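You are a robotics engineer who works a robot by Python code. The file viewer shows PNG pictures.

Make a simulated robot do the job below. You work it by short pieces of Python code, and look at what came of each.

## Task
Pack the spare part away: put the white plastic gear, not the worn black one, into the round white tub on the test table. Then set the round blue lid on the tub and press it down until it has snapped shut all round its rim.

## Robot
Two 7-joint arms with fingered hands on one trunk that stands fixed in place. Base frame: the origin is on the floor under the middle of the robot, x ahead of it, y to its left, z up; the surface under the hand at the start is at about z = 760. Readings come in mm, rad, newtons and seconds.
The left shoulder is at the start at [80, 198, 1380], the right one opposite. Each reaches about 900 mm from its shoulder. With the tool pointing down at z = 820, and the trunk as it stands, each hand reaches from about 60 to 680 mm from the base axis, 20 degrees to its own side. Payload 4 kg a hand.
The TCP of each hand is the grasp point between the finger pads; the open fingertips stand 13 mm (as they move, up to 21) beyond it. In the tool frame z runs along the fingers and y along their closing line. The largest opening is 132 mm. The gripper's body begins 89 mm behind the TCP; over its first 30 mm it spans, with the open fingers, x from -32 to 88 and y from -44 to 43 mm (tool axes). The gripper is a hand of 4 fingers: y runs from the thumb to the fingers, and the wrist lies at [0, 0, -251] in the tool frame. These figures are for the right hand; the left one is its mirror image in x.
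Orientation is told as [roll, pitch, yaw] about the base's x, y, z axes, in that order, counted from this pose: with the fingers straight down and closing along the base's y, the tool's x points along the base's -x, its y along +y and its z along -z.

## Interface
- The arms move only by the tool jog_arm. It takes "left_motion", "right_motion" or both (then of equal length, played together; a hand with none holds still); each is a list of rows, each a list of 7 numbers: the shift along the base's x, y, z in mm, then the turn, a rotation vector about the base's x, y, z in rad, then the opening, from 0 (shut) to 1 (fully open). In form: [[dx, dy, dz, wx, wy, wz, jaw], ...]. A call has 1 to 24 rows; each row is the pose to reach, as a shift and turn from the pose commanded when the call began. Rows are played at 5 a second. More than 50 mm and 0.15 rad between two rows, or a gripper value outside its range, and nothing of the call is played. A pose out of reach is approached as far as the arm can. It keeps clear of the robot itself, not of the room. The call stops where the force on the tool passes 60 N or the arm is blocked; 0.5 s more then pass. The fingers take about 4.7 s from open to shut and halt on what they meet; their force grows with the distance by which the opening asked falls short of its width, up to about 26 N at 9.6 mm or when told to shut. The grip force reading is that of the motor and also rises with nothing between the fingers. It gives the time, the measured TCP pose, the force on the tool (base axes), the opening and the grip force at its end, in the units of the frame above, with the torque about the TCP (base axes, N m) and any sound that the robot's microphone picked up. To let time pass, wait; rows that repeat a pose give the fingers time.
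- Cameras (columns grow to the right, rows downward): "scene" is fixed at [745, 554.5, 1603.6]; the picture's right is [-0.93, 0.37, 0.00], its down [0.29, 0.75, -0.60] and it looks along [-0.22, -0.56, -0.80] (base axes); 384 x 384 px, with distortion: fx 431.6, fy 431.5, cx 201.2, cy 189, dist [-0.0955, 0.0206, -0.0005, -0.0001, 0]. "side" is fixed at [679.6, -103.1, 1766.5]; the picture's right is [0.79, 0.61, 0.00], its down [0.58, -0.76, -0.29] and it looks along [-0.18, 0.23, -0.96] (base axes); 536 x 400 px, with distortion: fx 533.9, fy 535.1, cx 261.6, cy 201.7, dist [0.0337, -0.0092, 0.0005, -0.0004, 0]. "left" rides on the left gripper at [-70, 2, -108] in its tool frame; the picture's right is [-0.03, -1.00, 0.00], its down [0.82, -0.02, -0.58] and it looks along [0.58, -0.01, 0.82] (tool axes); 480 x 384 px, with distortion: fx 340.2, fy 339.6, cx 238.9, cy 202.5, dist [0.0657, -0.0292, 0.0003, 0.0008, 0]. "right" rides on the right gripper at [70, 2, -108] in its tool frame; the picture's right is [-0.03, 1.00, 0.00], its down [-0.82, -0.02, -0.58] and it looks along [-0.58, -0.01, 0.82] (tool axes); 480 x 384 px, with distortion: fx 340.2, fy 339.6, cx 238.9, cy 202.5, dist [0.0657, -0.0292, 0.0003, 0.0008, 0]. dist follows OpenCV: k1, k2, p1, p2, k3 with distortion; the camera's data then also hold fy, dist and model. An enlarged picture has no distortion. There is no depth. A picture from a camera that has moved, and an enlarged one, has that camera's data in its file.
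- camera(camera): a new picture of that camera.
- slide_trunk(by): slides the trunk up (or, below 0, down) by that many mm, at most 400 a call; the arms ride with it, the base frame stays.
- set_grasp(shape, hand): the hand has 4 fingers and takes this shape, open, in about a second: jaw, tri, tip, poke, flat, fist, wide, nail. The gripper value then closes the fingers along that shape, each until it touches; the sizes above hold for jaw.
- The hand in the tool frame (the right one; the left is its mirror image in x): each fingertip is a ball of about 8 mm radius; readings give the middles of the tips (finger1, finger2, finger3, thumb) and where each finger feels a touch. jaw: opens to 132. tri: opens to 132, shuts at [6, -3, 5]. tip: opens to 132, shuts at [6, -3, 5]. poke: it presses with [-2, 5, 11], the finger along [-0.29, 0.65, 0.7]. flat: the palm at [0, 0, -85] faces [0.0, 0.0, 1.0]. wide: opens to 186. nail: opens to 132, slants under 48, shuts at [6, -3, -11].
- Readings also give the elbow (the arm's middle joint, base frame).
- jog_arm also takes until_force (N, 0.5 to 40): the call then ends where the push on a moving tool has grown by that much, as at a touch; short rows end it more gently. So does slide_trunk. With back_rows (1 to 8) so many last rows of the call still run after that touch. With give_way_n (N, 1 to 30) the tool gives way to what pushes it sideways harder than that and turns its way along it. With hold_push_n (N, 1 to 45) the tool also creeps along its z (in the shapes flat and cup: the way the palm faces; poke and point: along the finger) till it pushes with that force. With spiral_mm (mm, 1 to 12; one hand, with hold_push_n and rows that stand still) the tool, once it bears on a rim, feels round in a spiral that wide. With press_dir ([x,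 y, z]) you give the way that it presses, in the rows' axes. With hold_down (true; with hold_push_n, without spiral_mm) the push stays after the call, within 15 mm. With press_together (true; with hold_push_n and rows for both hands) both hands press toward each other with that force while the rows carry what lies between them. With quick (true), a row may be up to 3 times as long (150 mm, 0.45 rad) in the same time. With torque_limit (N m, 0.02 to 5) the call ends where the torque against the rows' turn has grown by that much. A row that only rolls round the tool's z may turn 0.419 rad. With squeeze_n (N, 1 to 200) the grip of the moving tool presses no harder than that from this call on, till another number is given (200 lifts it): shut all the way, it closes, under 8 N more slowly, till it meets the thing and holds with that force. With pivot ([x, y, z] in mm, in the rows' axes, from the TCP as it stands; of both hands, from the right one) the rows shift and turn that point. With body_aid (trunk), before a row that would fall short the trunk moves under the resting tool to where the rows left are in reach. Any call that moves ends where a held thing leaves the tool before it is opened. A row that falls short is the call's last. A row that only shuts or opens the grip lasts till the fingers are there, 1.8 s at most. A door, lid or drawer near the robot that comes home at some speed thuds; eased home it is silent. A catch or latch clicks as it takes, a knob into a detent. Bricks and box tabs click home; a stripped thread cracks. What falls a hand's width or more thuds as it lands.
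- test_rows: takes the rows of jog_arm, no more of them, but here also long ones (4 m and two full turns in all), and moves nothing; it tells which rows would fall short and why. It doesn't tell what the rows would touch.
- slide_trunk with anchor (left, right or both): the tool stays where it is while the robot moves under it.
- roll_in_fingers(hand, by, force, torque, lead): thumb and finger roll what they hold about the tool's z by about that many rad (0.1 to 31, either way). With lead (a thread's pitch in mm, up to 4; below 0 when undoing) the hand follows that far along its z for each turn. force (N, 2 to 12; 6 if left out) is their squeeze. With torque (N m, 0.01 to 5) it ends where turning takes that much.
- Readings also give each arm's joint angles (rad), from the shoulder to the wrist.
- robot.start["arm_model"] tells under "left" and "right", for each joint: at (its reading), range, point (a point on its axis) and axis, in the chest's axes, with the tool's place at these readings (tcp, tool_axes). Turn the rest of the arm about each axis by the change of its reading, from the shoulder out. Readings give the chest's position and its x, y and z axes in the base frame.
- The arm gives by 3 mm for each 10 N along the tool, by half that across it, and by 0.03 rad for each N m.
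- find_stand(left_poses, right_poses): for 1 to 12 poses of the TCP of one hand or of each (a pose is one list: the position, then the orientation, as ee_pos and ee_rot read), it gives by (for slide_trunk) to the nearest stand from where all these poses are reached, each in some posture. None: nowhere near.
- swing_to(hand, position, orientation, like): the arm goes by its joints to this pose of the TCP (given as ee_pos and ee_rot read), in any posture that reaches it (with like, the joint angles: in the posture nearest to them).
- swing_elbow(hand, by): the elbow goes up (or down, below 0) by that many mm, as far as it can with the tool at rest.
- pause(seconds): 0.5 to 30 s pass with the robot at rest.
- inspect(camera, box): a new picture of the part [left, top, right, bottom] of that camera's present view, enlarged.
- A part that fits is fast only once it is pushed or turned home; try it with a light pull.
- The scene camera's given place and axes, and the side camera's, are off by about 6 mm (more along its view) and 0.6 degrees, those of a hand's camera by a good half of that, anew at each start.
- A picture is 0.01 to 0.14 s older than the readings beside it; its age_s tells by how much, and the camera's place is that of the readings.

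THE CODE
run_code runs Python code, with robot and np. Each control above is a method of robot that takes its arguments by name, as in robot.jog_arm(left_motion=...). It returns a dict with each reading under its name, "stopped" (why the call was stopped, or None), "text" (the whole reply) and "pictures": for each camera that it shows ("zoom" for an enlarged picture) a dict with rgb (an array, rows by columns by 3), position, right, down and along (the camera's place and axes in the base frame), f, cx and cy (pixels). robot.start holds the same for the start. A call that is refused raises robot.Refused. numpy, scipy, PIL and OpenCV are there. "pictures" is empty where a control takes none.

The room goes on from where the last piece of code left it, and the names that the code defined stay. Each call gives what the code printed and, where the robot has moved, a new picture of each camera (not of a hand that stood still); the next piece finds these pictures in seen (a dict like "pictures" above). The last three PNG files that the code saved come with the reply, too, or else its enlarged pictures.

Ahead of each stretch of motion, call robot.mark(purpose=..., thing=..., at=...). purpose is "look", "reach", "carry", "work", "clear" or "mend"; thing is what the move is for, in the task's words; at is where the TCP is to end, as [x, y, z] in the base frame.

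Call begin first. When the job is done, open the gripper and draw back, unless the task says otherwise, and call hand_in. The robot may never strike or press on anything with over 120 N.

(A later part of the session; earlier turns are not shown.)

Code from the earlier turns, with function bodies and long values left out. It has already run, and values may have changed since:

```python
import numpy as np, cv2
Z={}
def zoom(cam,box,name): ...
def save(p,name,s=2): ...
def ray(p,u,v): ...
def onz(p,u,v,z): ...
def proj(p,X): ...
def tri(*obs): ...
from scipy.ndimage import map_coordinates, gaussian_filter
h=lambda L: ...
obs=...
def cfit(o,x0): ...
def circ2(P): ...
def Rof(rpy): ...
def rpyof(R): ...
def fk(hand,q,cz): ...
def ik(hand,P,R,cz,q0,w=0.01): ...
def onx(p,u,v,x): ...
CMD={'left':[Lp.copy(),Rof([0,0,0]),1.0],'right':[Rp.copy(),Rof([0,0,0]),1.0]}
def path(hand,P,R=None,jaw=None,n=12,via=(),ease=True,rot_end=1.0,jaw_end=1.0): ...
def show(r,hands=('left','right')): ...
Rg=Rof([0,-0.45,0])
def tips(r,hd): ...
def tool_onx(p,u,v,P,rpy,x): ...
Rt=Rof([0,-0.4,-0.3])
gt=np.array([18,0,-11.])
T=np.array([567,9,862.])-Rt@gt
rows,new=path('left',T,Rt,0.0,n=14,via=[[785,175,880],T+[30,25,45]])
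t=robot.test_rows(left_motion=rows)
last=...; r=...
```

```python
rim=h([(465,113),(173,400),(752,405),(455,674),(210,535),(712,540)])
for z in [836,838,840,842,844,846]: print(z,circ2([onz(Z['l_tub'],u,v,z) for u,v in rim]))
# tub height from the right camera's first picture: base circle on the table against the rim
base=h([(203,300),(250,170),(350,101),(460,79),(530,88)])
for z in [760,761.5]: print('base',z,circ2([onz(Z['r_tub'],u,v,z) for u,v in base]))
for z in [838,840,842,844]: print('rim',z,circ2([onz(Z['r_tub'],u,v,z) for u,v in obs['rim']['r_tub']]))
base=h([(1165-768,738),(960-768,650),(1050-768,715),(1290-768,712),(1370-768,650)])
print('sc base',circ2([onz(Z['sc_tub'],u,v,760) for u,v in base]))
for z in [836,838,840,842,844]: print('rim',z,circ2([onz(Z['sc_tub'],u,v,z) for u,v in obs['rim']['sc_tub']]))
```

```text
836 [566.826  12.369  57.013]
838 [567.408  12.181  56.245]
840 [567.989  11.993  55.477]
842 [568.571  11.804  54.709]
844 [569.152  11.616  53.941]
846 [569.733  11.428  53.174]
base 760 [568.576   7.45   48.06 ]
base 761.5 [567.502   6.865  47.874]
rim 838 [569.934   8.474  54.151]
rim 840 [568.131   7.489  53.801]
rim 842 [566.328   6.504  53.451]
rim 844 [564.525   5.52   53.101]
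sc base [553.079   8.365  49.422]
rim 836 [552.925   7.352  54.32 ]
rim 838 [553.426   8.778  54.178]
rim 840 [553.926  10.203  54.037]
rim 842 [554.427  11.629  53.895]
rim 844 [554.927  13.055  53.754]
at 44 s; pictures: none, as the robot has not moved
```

```python
robot.mark(purpose='carry',thing='white plastic gear',at=[588.0,2.5,842.0])
r=robot.jog_arm(left_motion=[[1*s,-1.0*s,-16*s,0,0,0,0.0] for s in [0.3,0.6,0.85,1.0]],until_force=3);show(r,('left',));last=r
print(tips(r,'left'))
if not r['stopped']:
    robot.mark(purpose='clear',thing='white plastic gear',at=[588.0,2.5,842.0])
    r=robot.jog_arm(left_motion=[[0,0,0,0,0,0,0.37]]);show(r,('left',));last=r
save(zoom('left',[30,48,450,384],'l_tub2'),'a',2)
```

```text
t 46.2 stopped: None chest [2.8, -1.7, 1164.6]
   left_ee_pos: [588.7, 2.3, 841.8]
   left_ee_rot: [0.002, -0.398, -0.301]
   left_force: [0.3, 0.6, -0.7]
   left_torque: [0.02, 0.01, 0.0]
   left_gripper_width: 17.2
   left_grip_force: 2.9
   left_shape: nail
   left_fingertips: [[-18.2, 3.4, -12.2], [18.3, 27.8, -10.9], [17.8, -27.7, -10.9], [-18.0, -9.6, -10.6]]
   left_touch: [-, [18.7, 22.2, -9.3], [18.7, -21.9, -8.7], -]
   left_joint angles: [-0.382, -0.002, 1.086, 1.025, 2.382, 2.115, -2.227]
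   left_elbow: [231.2, 137.1, 950.7]
   left joints allow a turn about the tool's z of: [0.873, -5.411]
[[601.206   1.952 860.107]
 [576.769  35.09  844.807]
 [560.796 -18.064 844.898]
 [597.778 -10.592 858.53 ]]
t 47.4 stopped: None chest [2.8, -1.8, 1164.6]
   left_ee_pos: [588.8, 2.2, 842.1]
   left_ee_rot: [0.001, -0.397, -0.301]
   left_force: [-0.3, -0.7, -0.5]
   left_mean force: [-0.15, 0.12, 0.1]
   left_torque: [0.01, -0.01, 0.01]
   left_gripper_width: 49.2
   left_grip_force: 0.1
   left_shape: nail
   left_fingertips: [[-17.3, 32.0, -10.1], [18.3, 31.8, -10.1], [18.2, -32.0, -10.6], [-18.3, -32.8, -10.6]]
   left_joint angles: [-0.382, 0.0, 1.086, 1.023, 2.382, 2.115, -2.227]
   left_elbow: [231.2, 137.1, 950.7]
   left joints allow a turn about the tool's z of: [0.873, -5.411]
at 48 s; pictures: scene, left, side, a.png
```

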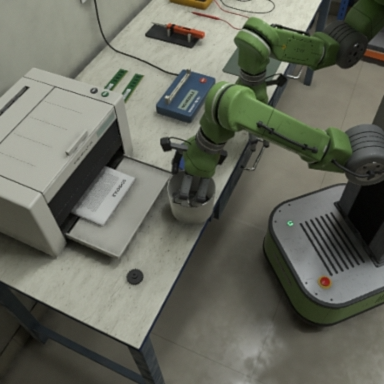

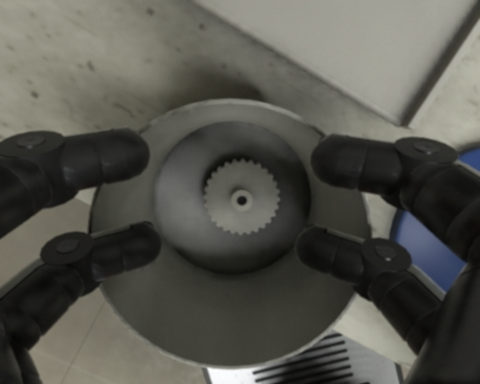

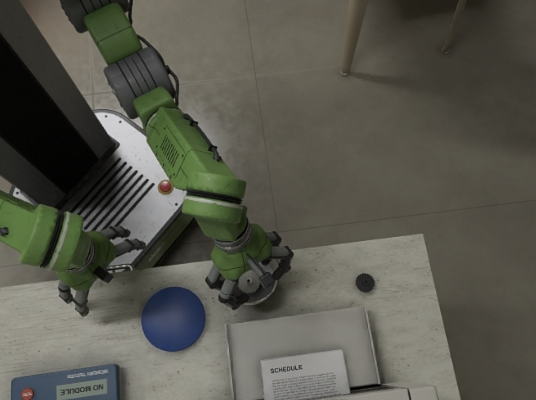

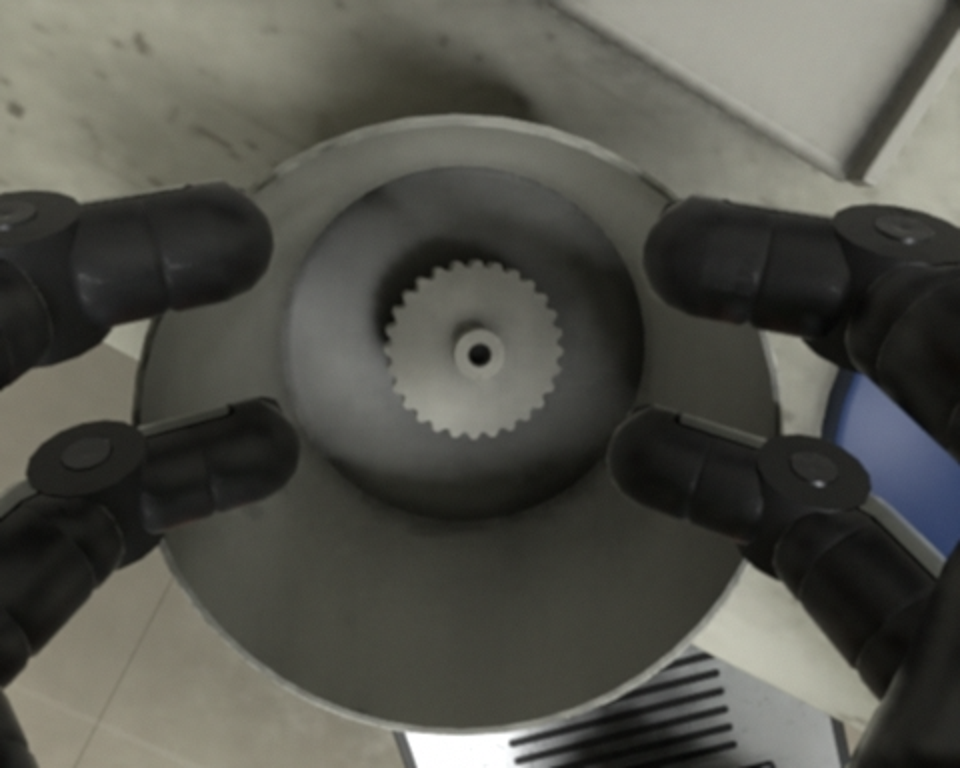

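```python
CMD['left']=[np.array(last['left_ee_pos']),Rt,0.37]
CMD['right']=[np.array(last['right_ee_pos']),Rof([0,0,0]),1.0]
Rl=Rof([0,0,0.3])
lr,ln=path('left',np.array([470,250,925.]),Rof([0,-0.3,0]),0.37,n=14,via=[[588,10,925]])
rr,rn=path('right',np.array([501.6,-134.5,805.]),Rl,1.0,n=9,via=[[470,-137,835]])
rr=[[0,0,0,0,0,0,1.0]]*7+rr; lr=lr+[lr[-1]]*2
t=robot.test_rows(left_motion=lr,right_motion=rr);print(t['text'])
if 'fall short' not in t['text']:
    robot.mark(purpose='reach',thing='round blue lid',at=[501.6,-134.5,805.0])
    r=robot.jog_arm(left_motion=lr,right_motion=rr);CMD['left']=ln;CMD['right']=rn;show(r);last=r
    print(tips(r,'right'))
    save(zoom('right',[0,0,480,384],'r_lid3'),'a',2)
    save(zoom('side',[110,235,320,392],'s_lid3'),'b',2)
    save(zoom('side',[205,235,295,313],'s_tub3'),'c',2)
```

```text
every row is in reach
left fingertips at the last pose, as now bent (base frame): [[484.0, 282.0, 940.0], [450.0, 282.0, 929.0], [450.0, 217.0, 929.0], [484.0, 217.0, 940.0]]
right fingertips at the last pose, as now bent (base frame): [[462.0, -69.0, 800.0], [496.0, -58.0, 800.0], [540.0, -200.0, 800.0], [506.0, -210.0, 800.0]]
t 52.0 stopped: None chest [2.2, -0.1, 1163.5]
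   left_ee_pos: [469.0, 249.7, 924.7]
   left_ee_rot: [-0.001, -0.302, -0.002]
   left_force: [0.8, 0.6, 0.1]
   left_torque: [0.0, 0.0, -0.04]
   left_gripper_width: 49.1
   left_grip_force: 0.0
   left_shape: nail
   left_fingertips: [[-17.3, 32.0, -10.1], [18.3, 31.8, -10.1], [17.8, -33.2, -10.3], [-18.3, -32.8, -10.6]]
   left_joint angles: [0.169, -0.572, 1.663, 1.258, 1.946, 2.817, -2.96]
   left_elbow: [154.9, 208.8, 976.0]
   right_ee_pos: [502.0, -133.5, 804.4]
   right_ee_rot: [0.001, 0.005, 0.299]
   right_force: [0.0, 0.4, -0.8]
   right_torque: [0.01, -0.01, -0.04]
   right_gripper_width: 131.8
   right_grip_force: 0.1
   right_shape: jaw
   right_fingertips: [[17.9, 73.8, 4.8], [-18.0, 74.6, 4.8], [-18.2, -74.0, 5.8], [17.8, -74.2, 4.2]]
   right_joint angles: [-0.147, -0.227, 1.401, 0.808, 2.058, 2.625, 0.335]
   right_elbow: [209.6, -177.5, 967.9]
   left joints allow a turn about the tool's z of: [0.0, -5.934]
   right joints allow a turn about the tool's z of: [2.793, -3.491]
[[ 463.132  -68.249  799.763]
 [ 497.203  -56.91   799.585]
 [ 541.16  -198.859  798.435]
 [ 506.825 -209.653  800.215]]
at 52 s; pictures: scene, right, left, side, a.png, b.png, c.png
```

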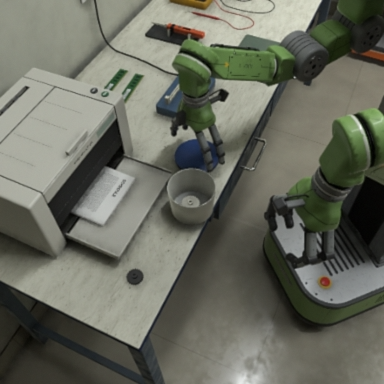

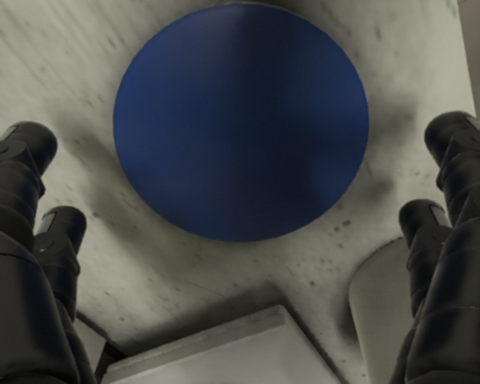

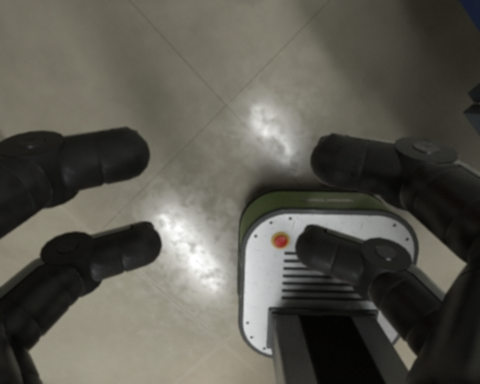

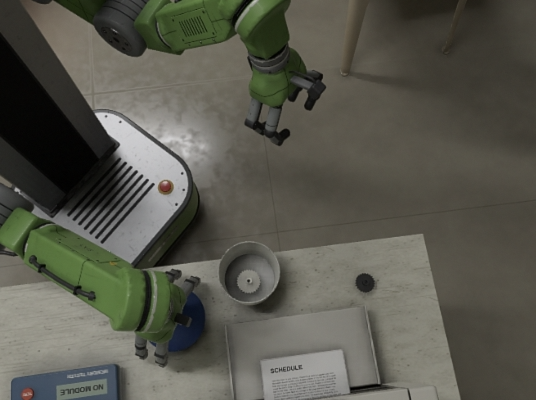

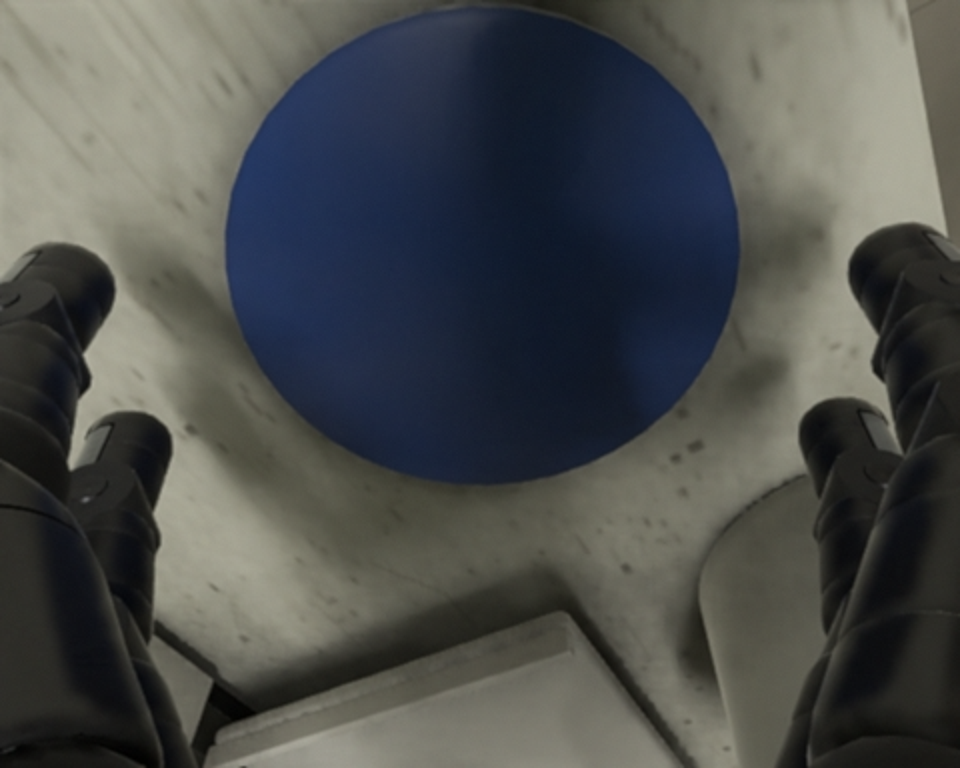

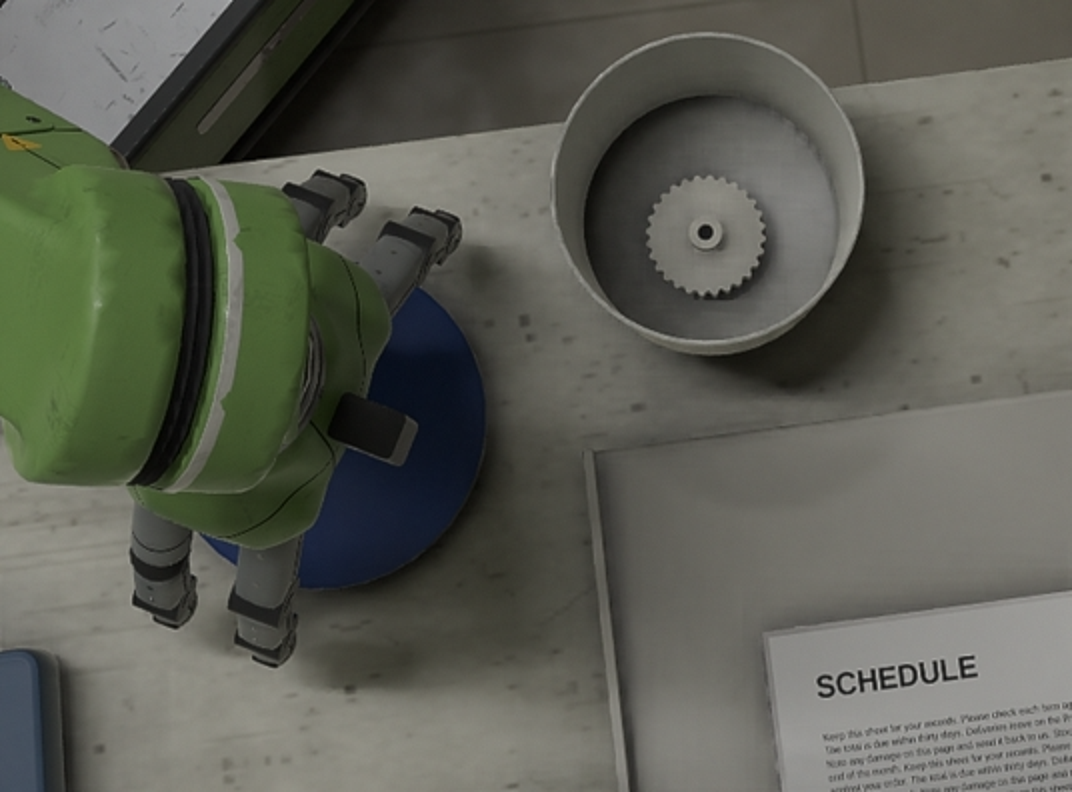

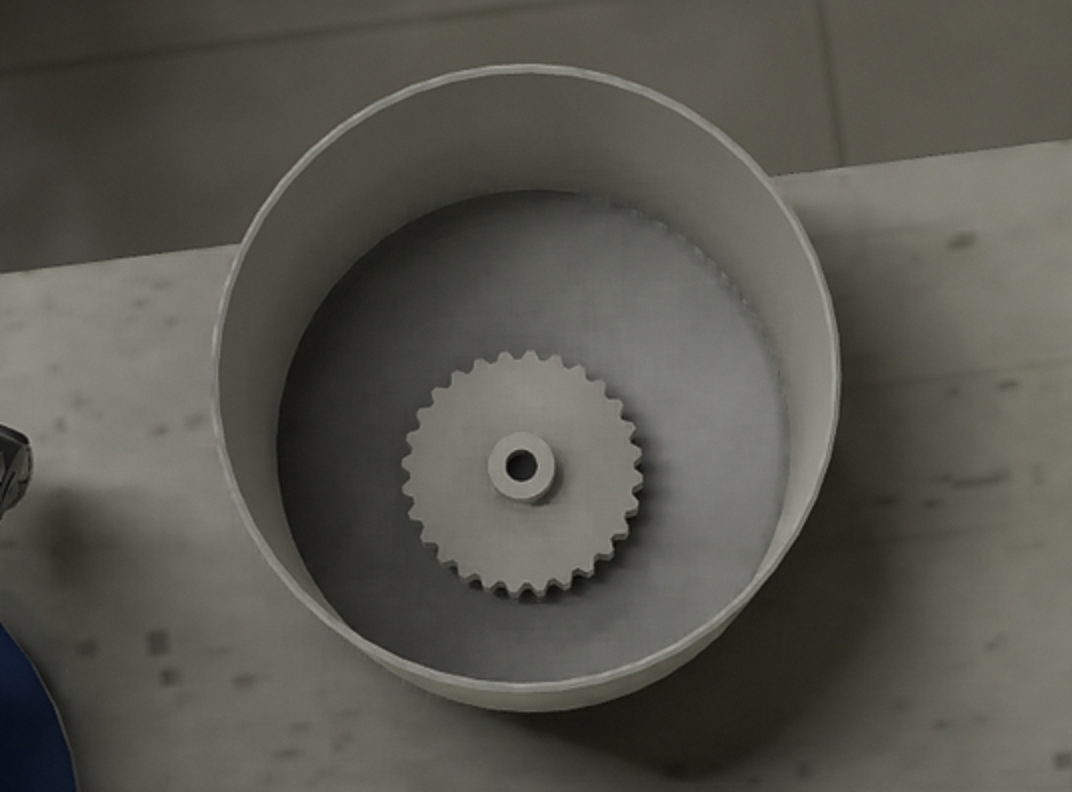

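```python
g=h([(480,6),(225,245),(740,235),(480,485)])
for z in [767,769,771]: print(z,circ2([onz(Z['r_lid3'],u,v,z) for u,v in g]))
p=Z['r_lid3'];tp=tips(last,'right');uv=proj(p,tp)*2+.5
print(uv)
im=cv2.resize(np.ascontiguousarray(p['rgb']),None,fx=2,fy=2,interpolation=cv2.INTER_CUBIC)
for X in tp:
    d=X-p['position'];d/=np.linalg.norm(d);a=np.cross(d,[0,0,1]);a/=np.linalg.norm(a);b=np.cross(d,a)
    th=np.linspace(0,6.283,40)[:,None]
    for u,v in proj(p,X+8*(a*np.cos(th)+b*np.sin(th)))*2+.5: cv2.circle(im,(int(round(u)),int(round(v))),1,(255,0,0),-1)
save(im,'a',1)
p=Z['s_lid3'];im=cv2.resize(np.ascontiguousarray(p['rgb']),None,fx=2,fy=2,interpolation=cv2.INTER_CUBIC)
for X in tp:
    d=X-p['position'];d/=np.linalg.norm(d);a=np.cross(d,[0,0,1]);a/=np.linalg.norm(a);b=np.cross(d,a)
    for u,v in proj(p,X+8*(a*np.cos(th)+b*np.sin(th)))*2+.5: cv2.circle(im,(int(round(u)),int(round(v))),1,(255,0,0),-1)
save(im,'b',1)
```

```text
767 [ 503.775 -133.836   58.732]
769 [ 502.835 -134.114   57.93 ]
771 [ 501.895 -134.392   57.129]
[[903.427 268.148]
 [849.905 429.481]
 [138.618 441.274]
 [ 71.656 289.152]]
at 52 s; pictures: a.png, b.png
```

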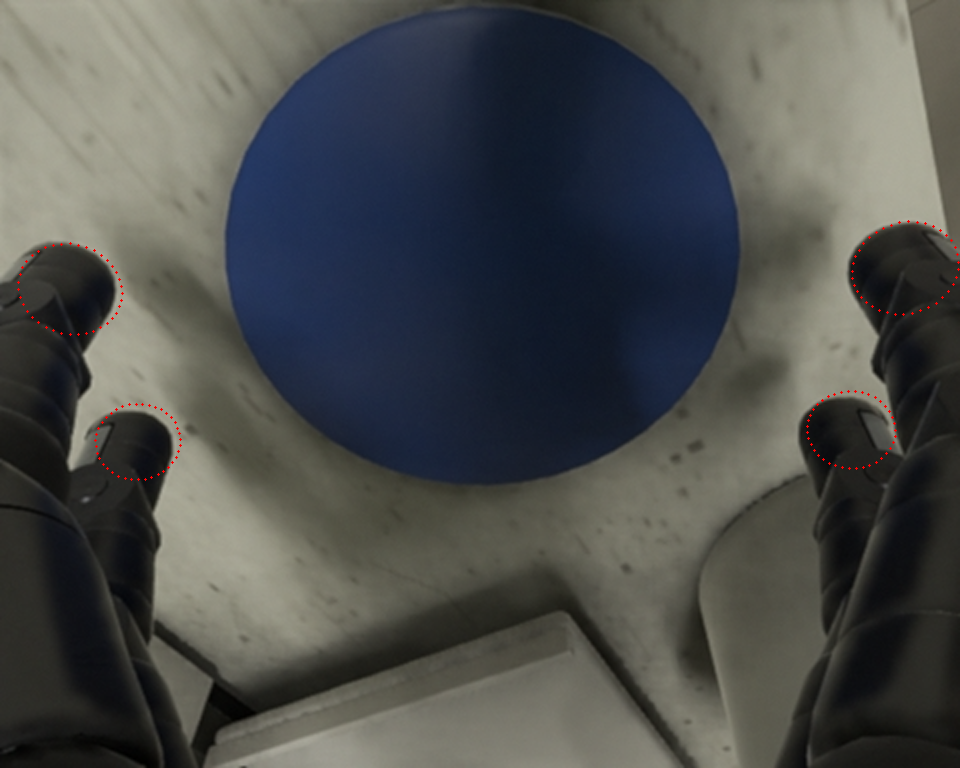

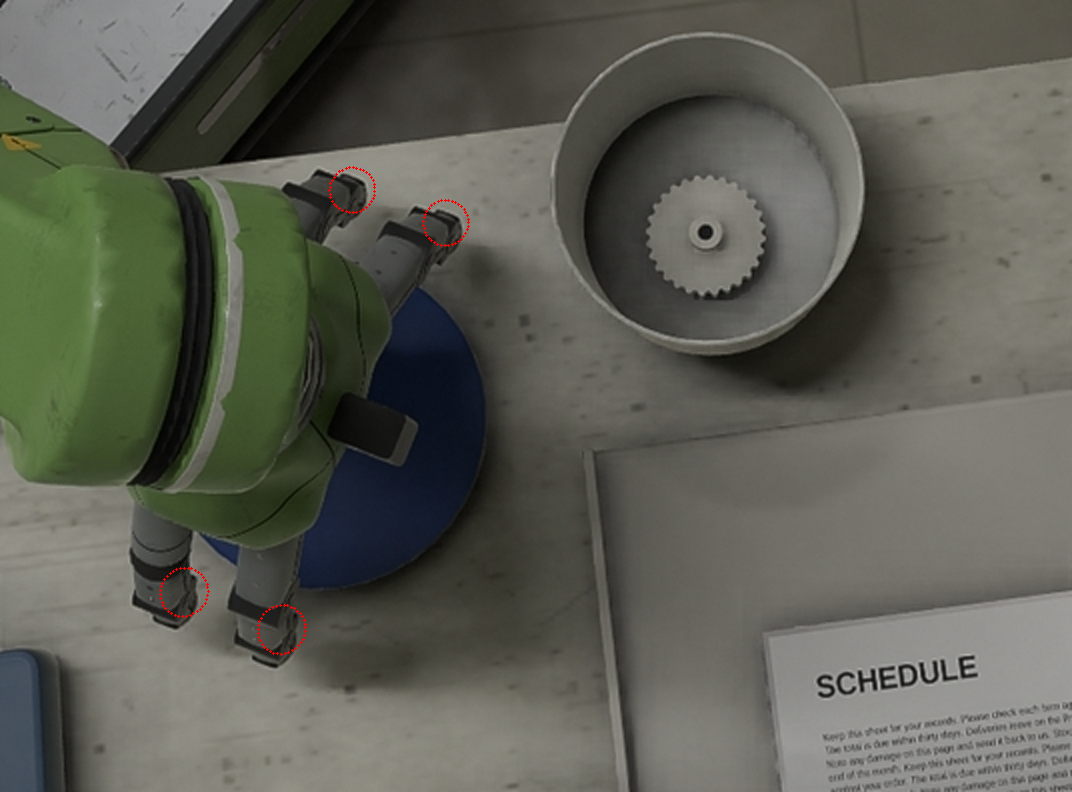

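```python
robot.mark(purpose='reach',thing='round blue lid',at=[501.8,-133.4,772.8])
rows=[[0,0,-z,0,-0.004*z/33,0,1-0.03*z/33] for z in [5,11,17,22,26,29,31,32,33]]
r=robot.jog_arm(right_motion=rows,until_force=6);show(r,('right',));last=r
print(tips(r,'right'))
if r['right_ee_pos'][2]<774.5:
    r=robot.jog_arm(right_motion=[[0,0,0,0,0,0,0.0]]*2,squeeze_n=12);show(r,('right',));last=r
    print(tips(r,'right'))
save(zoom('right',[0,0,480,384],'r_lid4'),'a',2)
save(zoom('scene',[160,115,240,195],'sc_lid4'),'b',2)
```

```text
t 54.2 stopped: None chest [2.0, -0.0, 1163.6]
   right_ee_pos: [501.1, -135.0, 773.2]
   right_ee_rot: [-0.003, -0.001, 0.299]
   right_force: [1.1, 0.1, 1.5]
   right_torque: [0.04, 0.04, -0.01]
   right_gripper_width: 130.0
   right_grip_force: 0.1
   right_shape: jaw
   right_fingertips: [[18.5, 72.9, 4.4], [-17.5, 73.1, 4.8], [-17.8, -72.9, 4.5], [17.5, -73.8, 4.8]]
   right_touch: [[17.7, 73.4, 12.6], [-18.0, 72.5, 12.8], -, -]
   right_joint angles: [-0.15, -0.225, 1.269, 0.901, 2.135, 2.525, 0.417]
   right_elbow: [207.1, -177.9, 947.5]
   right joints allow a turn about the tool's z of: [2.793, -3.665]
[[ 461.955  -70.795  768.563]
 [ 496.3    -60.001  768.198]
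 [ 539.592 -199.434  768.937]
 [ 506.124 -210.693  768.604]]
t 56.0 stopped: None chest [1.0, 0.7, 1163.0]
   right_ee_pos: [500.1, -133.6, 771.9]
   right_ee_rot: [0.001, -0.002, 0.299]
   right_force: [0.1, 0.5, 3.7]
   right_mean force: [0.0, 0.52, 2.67]
   right_torque: [0.08, 0.1, 0.02]
   right_gripper_width: 103.8
   right_grip_force: 12.2
   right_shape: jaw
   right_fingertips: [[18.0, 59.2, 5.3], [-18.3, 60.1, 5.1], [-17.0, -60.7, 5.4], [19.0, -60.8, 5.9]]
   right_touch: [[17.1, 56.0, 7.2], [-17.7, 54.6, 4.8], [-16.7, -56.1, 4.7], [16.7, -55.6, 6.3]]
   right_joint angles: [-0.148, -0.223, 1.271, 0.897, 2.136, 2.529, 0.414]
   right_elbow: [204.2, -177.2, 950.1]
   right joints allow a turn about the tool's z of: [2.793, -3.665]
[[ 465.469  -82.321  766.623]
 [ 499.893  -70.768  766.897]
 [ 534.235 -186.591  766.473]
 [ 499.862 -197.29   765.901]]
at 56 s; pictures: scene, right, side, a.png, b.png
```

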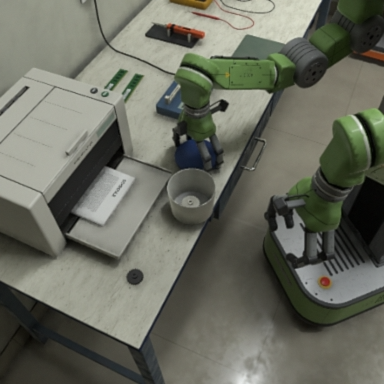

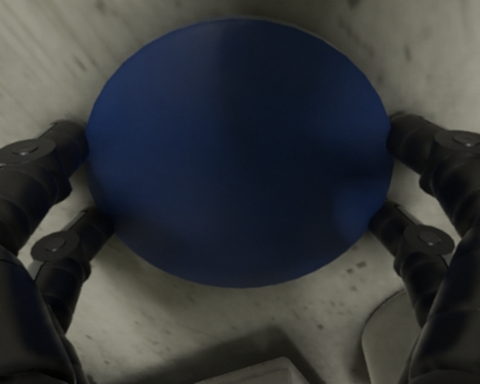

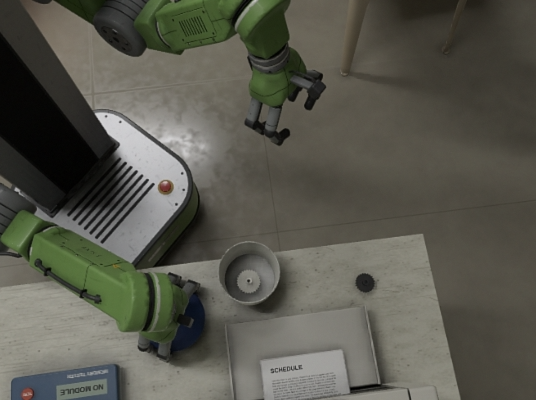

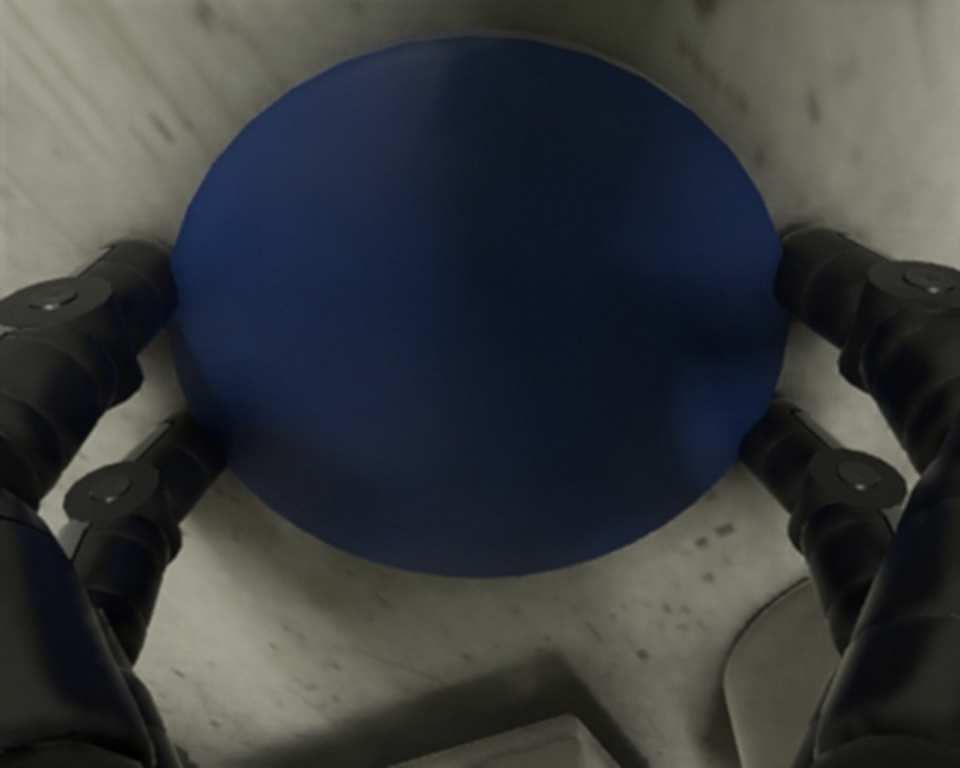

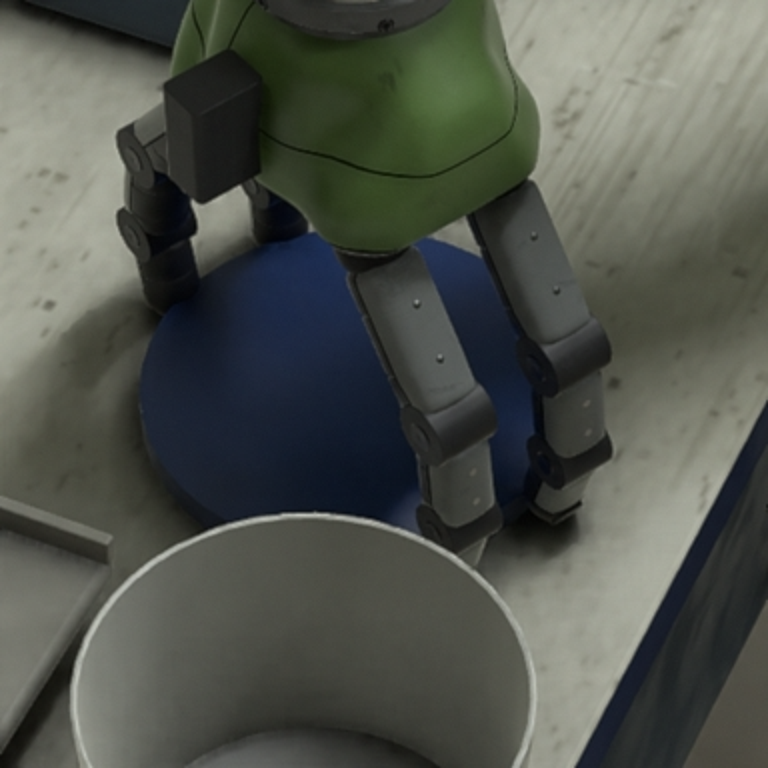

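```python
CMD['right']=[np.array([501.0,-134.2,772.0]),Rl,0.0]
T=np.array([567.0,9.0,862.0])
rows,new=path('right',T,Rl,0.0,n=14,via=[[501,-134,870],[505,-125,900],[567,9,890]])
print(np.array(rows)[:,:3]+CMD['right'][0])
t=robot.test_rows(right_motion=rows);print(t['text'])
if 'every row' in t['text']:
    robot.mark(purpose='carry',thing='round blue lid',at=T.tolist())
    r=robot.jog_arm(right_motion=rows);CMD['right']=new;show(r,('right',));last=r
    save(zoom('right',[0,0,480,384],'r_lid5'),'a',2)
    save(zoom('scene',[159,163,223,227],'sc_lid5'),'b',2)
    save(zoom('side',[205,235,295,313],'s_lid5'),'c',2)
```

```text
[[ 501.037 -134.091  785.034]
 [ 501.305 -133.465  802.767]
 [ 502.215 -131.437  822.479]
 [ 504.369 -126.709  841.67 ]
 [ 508.391 -117.937  858.355]
 [ 514.67  -104.29   871.212]
 [ 523.125  -85.95   879.625]
 [ 533.095  -64.349  883.621]
 [ 543.434  -41.968  883.746]
 [ 552.792  -21.722  880.904]
 [ 560.019   -6.093  876.198]
 [ 564.544    3.691  870.777]
 [ 566.577    8.086  865.729]
 [ 567.       9.     862.   ]]
every row is in reach
right fingertips at the last pose, as now bent (base frame): [[532.0, 60.0, 857.0], [566.0, 72.0, 857.0], [602.0, -44.0, 858.0], [567.0, -55.0, 856.0]]
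t 59.1 stopped: None chest [2.9, 0.9, 1162.8]
   right_ee_pos: [566.7, 8.7, 863.0]
   right_ee_rot: [-0.005, 0.001, 0.298]
   right_force: [-0.1, 0.5, -0.1]
   right_torque: [0.0, 0.0, -0.01]
   right_gripper_width: 103.3
   right_grip_force: 11.8
   right_shape: jaw
   right_fingertips: [[17.2, 57.8, 5.1], [-18.3, 60.1, 5.1], [-17.0, -60.7, 5.4], [19.0, -60.8, 5.9]]
   right_touch: [[17.5, 52.3, 4.9], [-17.9, 53.8, 4.4], [-17.0, -56.8, 4.8], [17.6, -55.4, 6.0]]
   right_joint angles: [-0.405, 0.363, 1.173, 0.408, 2.129, 2.529, 0.668]
   right_elbow: [289.4, -106.5, 1036.9]
   right joints allow a turn about the tool's z of: [2.618, -3.84]
at 59 s; pictures: scene, right, side, a.png, b.png, c.png
```

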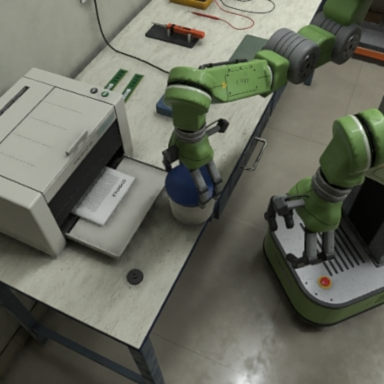

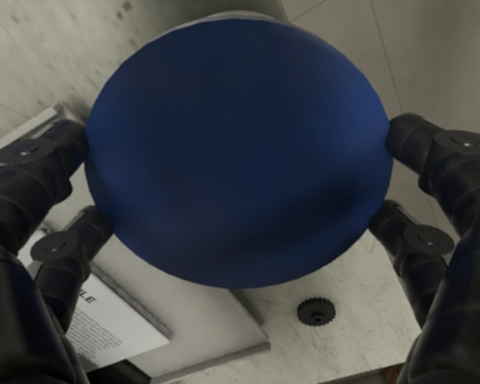

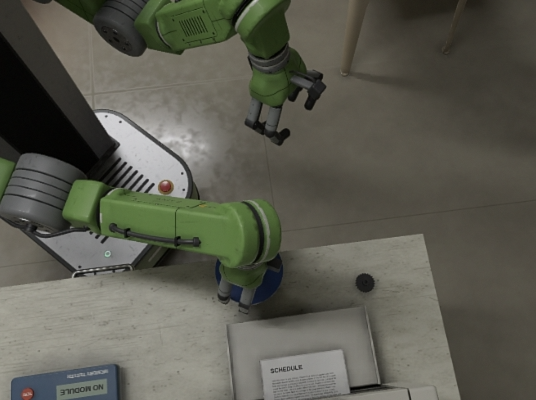

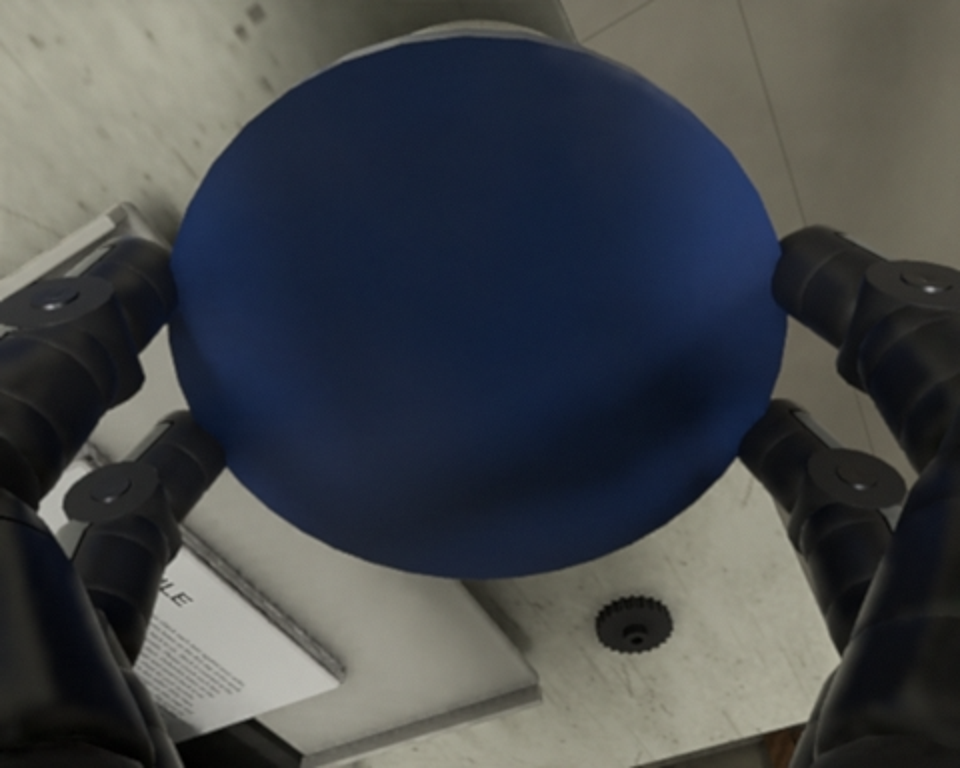

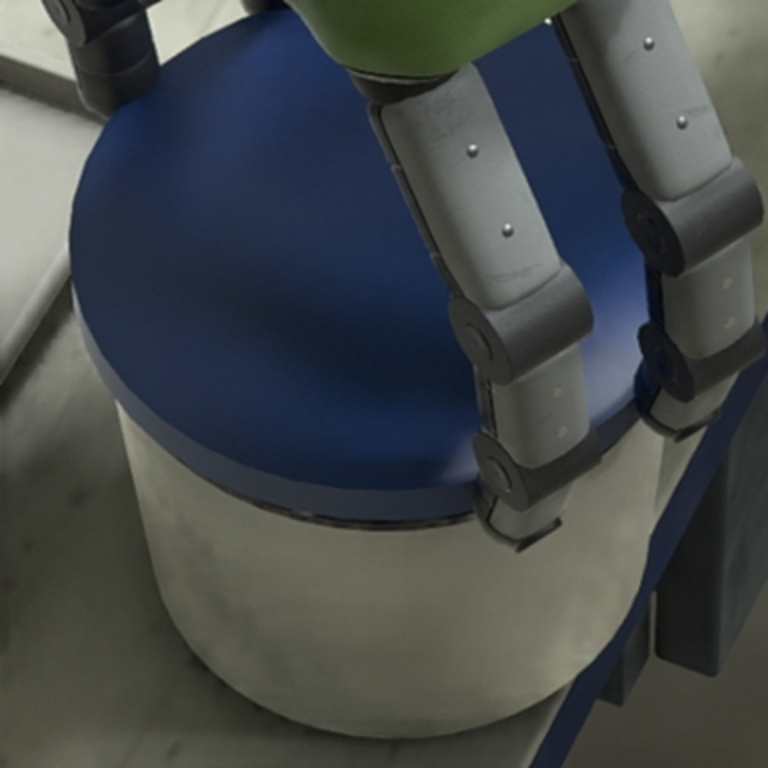

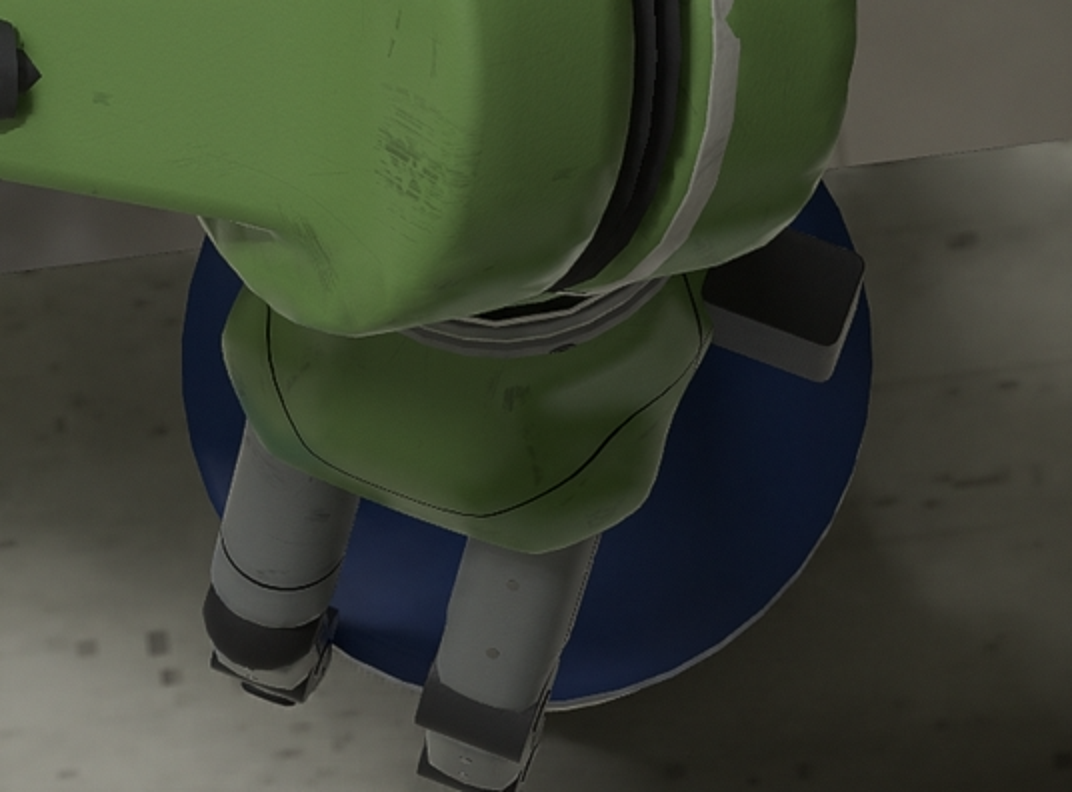

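```python
def blue_edge(p,c,z,R=57.8,ths=None,span=3.5):
    im=np.asarray(p['rgb']).astype(float);b=gaussian_filter((im[...,2]-im[...,0])/(im.sum(2)+30),0.7);out=[]
    for t in (np.radians(np.arange(0,360,3)) if ths is None else ths):
        rr=np.linspace(R-span,R+span,71);X=np.c_[c[0]+rr*np.cos(t),c[1]+rr*np.sin(t),np.full(71,z)]
        uv=proj(p,X)
        if uv.min()<1 or (uv[:,0]>im.shape[1]-2).any() or (uv[:,1]>im.shape[0]-2).any(): continue
        v=map_coordinates(b,[uv[:,1],uv[:,0]],order=1)
        if v[:10].mean()>0.14 and v[-10:].mean()<0.05:
            out.append(X[np.argmin(np.gradient(v))])
    out=np.array(out)
    for _ in range(3):
        s=circ2(out);e=np.hypot(*(out[:,:2]-s[:2]).T)-s[2];out=out[abs(e)<max(0.3,2*e.std())]
    return circ2(out),len(out),e.std().round(2)
print('side lid',blue_edge(Z['s_lid5'],[568.4,5.8],860))
print('side lid manual',circ2([onz(Z['s_lid5'],u,v,860) for u,v in h([(181,370),(873,370),(207,235),(822,182),(556,700),(400,680),(750,622)])]))
print('side lid on table',blue_edge(Z['s_lid'],[502.7,-137.4],769))
for z in [839,840,841]: print('side rim',z,circ2([onz(Z['s_tub3'],u,v,z) for u,v in obs['rim']['s_tub']]),'scene rim',circ2([onz(Z['sc_tub'],u,v,z) for u,v in obs['rim']['sc_tub']]))
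print('scene lid',circ2([onz(Z['sc_lid5'],u,v,860) for u,v in h([(69,240),(108,122),(165,62),(245,16),(385,491),(200,441),(120,375),(630,400)])]))
print('hand lid',circ2([onz(Z['r_lid5'],u,v,861) for u,v in h([(480,37),(169,310),(788,310),(480,578)])]))
print('hand rim proj',proj(Z['r_lid5'],np.array([[567-54*np.cos(.3),9-54*np.sin(.3),841]]))*2)
```

```text
side lid (array([568.823,   6.087,  57.729]), 51, np.float64(0.09))
side lid manual [569.038   6.08   57.866]
side lid on table (array([ 502.616, -137.502,   57.963]), 115, np.float64(0.09))
side rim 839 [568.266   5.873  54.081] scene rim [553.676   9.491  54.108]
side rim 840 [568.386   5.756  54.023] scene rim [553.926  10.203  54.037]
side rim 841 [568.506   5.638  53.964] scene rim [554.177  10.916  53.966]
scene lid [554.43   11.155  57.834]
hand lid [567.578   8.81   57.026]
hand rim proj [[471.25   37.717]]
at 59 s; pictures: none, as the robot has not moved
```

```python
robot.mark(purpose='carry',thing='round blue lid',at=[566.4,8.4,847.0])
rows=[[-0.3,-0.3,-z,0.003,0,0,0.0] for z in [3,6,8,10,11.5,13,14.5,16,17.5,19,20.5]]
r=robot.jog_arm(right_motion=rows,until_force=6);show(r,('right',));last=r
zt=r['right_ee_pos'][2]-3
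save(zoom('right',[0,0,480,384],'r_lid6'),'a',2)
save(zoom('scene',[159,163,223,227],'sc_lid6'),'b',2)
zoom('side',[205,235,295,313],'s_lid6')
print('side lid',blue_edge(Z['s_lid6'],[568.4,5.8],zt))
```

```text
t 61.9 stopped: stopped in row 11 (right hand): the force on the tool changed by as much as was asked; the commanded pose now lies on the row's line, as far along as the tool got chest [2.8, 0.8, 1162.8]
   right_ee_pos: [567.0, 9.1, 846.5]
   right_ee_rot: [0.001, -0.004, 0.299]
   right_force: [-0.1, 0.0, 1.2]
   right_torque: [-0.04, 0.02, -0.02]
   right_gripper_width: 102.8
   right_grip_force: 12.3
   right_shape: jaw
   right_fingertips: [[17.2, 57.8, 5.1], [-18.3, 60.1, 5.1], [-17.0, -60.7, 5.4], [19.0, -60.8, 5.9]]
   right_touch: [[16.7, 53.5, 4.9], [-17.9, 54.2, 5.5], [-16.5, -56.3, 5.4], [16.6, -56.6, 5.3]]
   right_joint angles: [-0.401, 0.346, 1.129, 0.456, 2.164, 2.491, 0.696]
   right_elbow: [285.3, -110.0, 1026.2]
   right joints allow a turn about the tool's z of: [2.618, -3.84]
   stopped in row 11 (right hand): the force on the tool changed by as much as was asked; the commanded pose now lies on the row's line, as far along as the tool got
side lid (array([569.95 ,   5.644,  57.832]), 52, np.float64(0.09))
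at 62 s; pictures: scene, right, side, a.png, b.png
```

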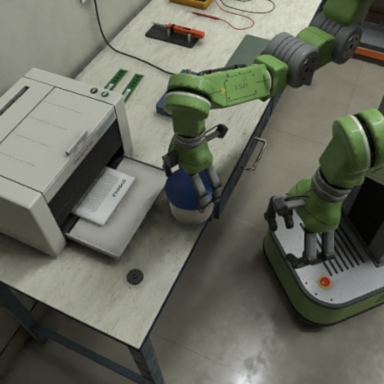

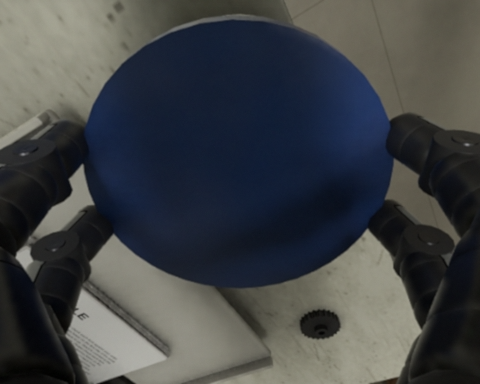

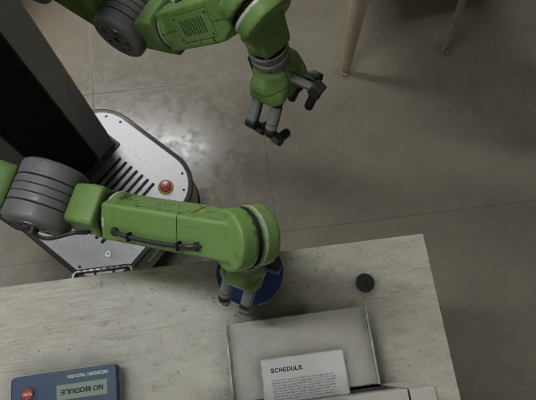

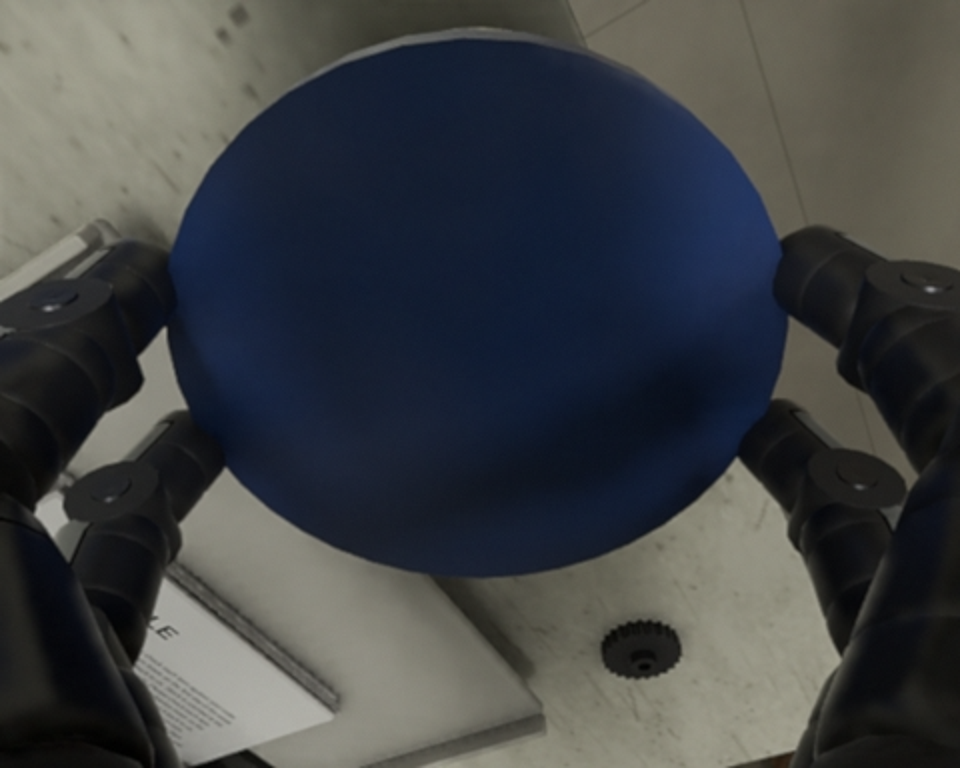

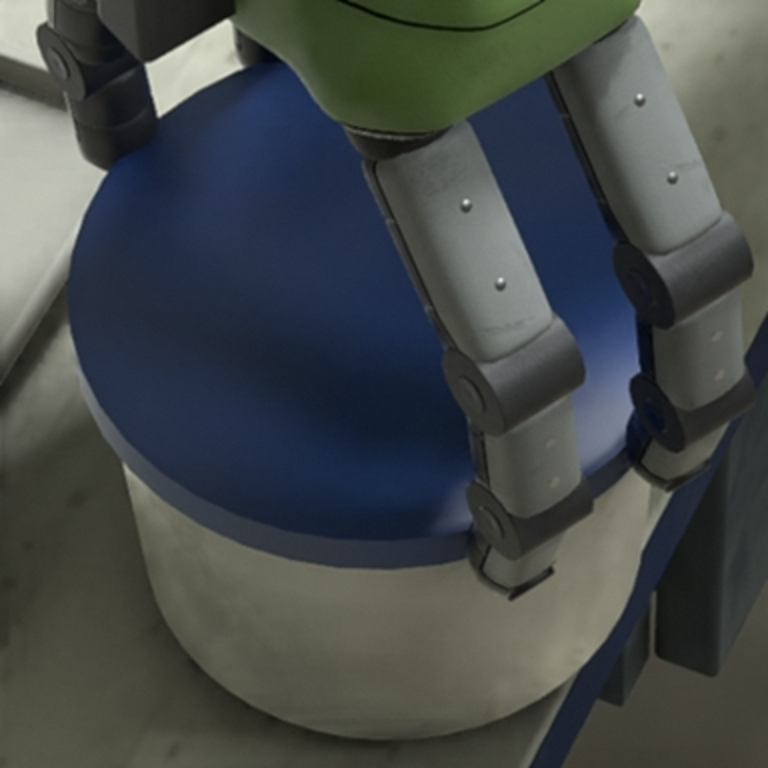

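```python
def gray_edge(p,c,z,R,ths,span=3,sign=-1):
    g=gaussian_filter(np.asarray(p['rgb']).astype(float).mean(2),0.7);out=[]
    for t in np.radians(ths):
        rr=np.linspace(R-span,R+span,61);X=np.c_[c[0]+rr*np.cos(t),c[1]+rr*np.sin(t),np.full(61,z)]
        uv=proj(p,X);v=map_coordinates(g,[uv[:,1],uv[:,0]],order=3)
        out.append(rr[np.argmax(sign*np.gradient(v))])
    return np.array(out)
ths=np.arange(20,111,10)
for k in ['sc_tub','sc_lid5','sc_lid6']: print(k,gray_edge(Z[k],[553.1,8.4],760,49.4,ths))
print('scene lid',circ2([onz(Z['sc_lid6'],u,v,zt) for u,v in h([(68,295),(107,172),(160,118),(245,68),(385,541),(200,494),(120,428),(620,452)])]))
save(np.hstack([Z['sc_tub']['rgb'],Z['sc_lid6']['rgb']]),'a',2)
save(Z['s_lid6'],'b',2)
```

```text
sc_tub [49.3 49.3 49.2 49.3 49.2 49.1 49.1 49.1 49.1 50.4]
sc_lid5 [49.4 49.3 49.3 49.3 49.2 49.  49.2 49.1 49.1 50.4]
sc_lid6 [50.5 50.3 50.1 49.9 49.7 49.3 49.2 48.9 48.6 48.4]
scene lid [555.467  10.104  57.855]
at 62 s; pictures: a.png, b.png
```

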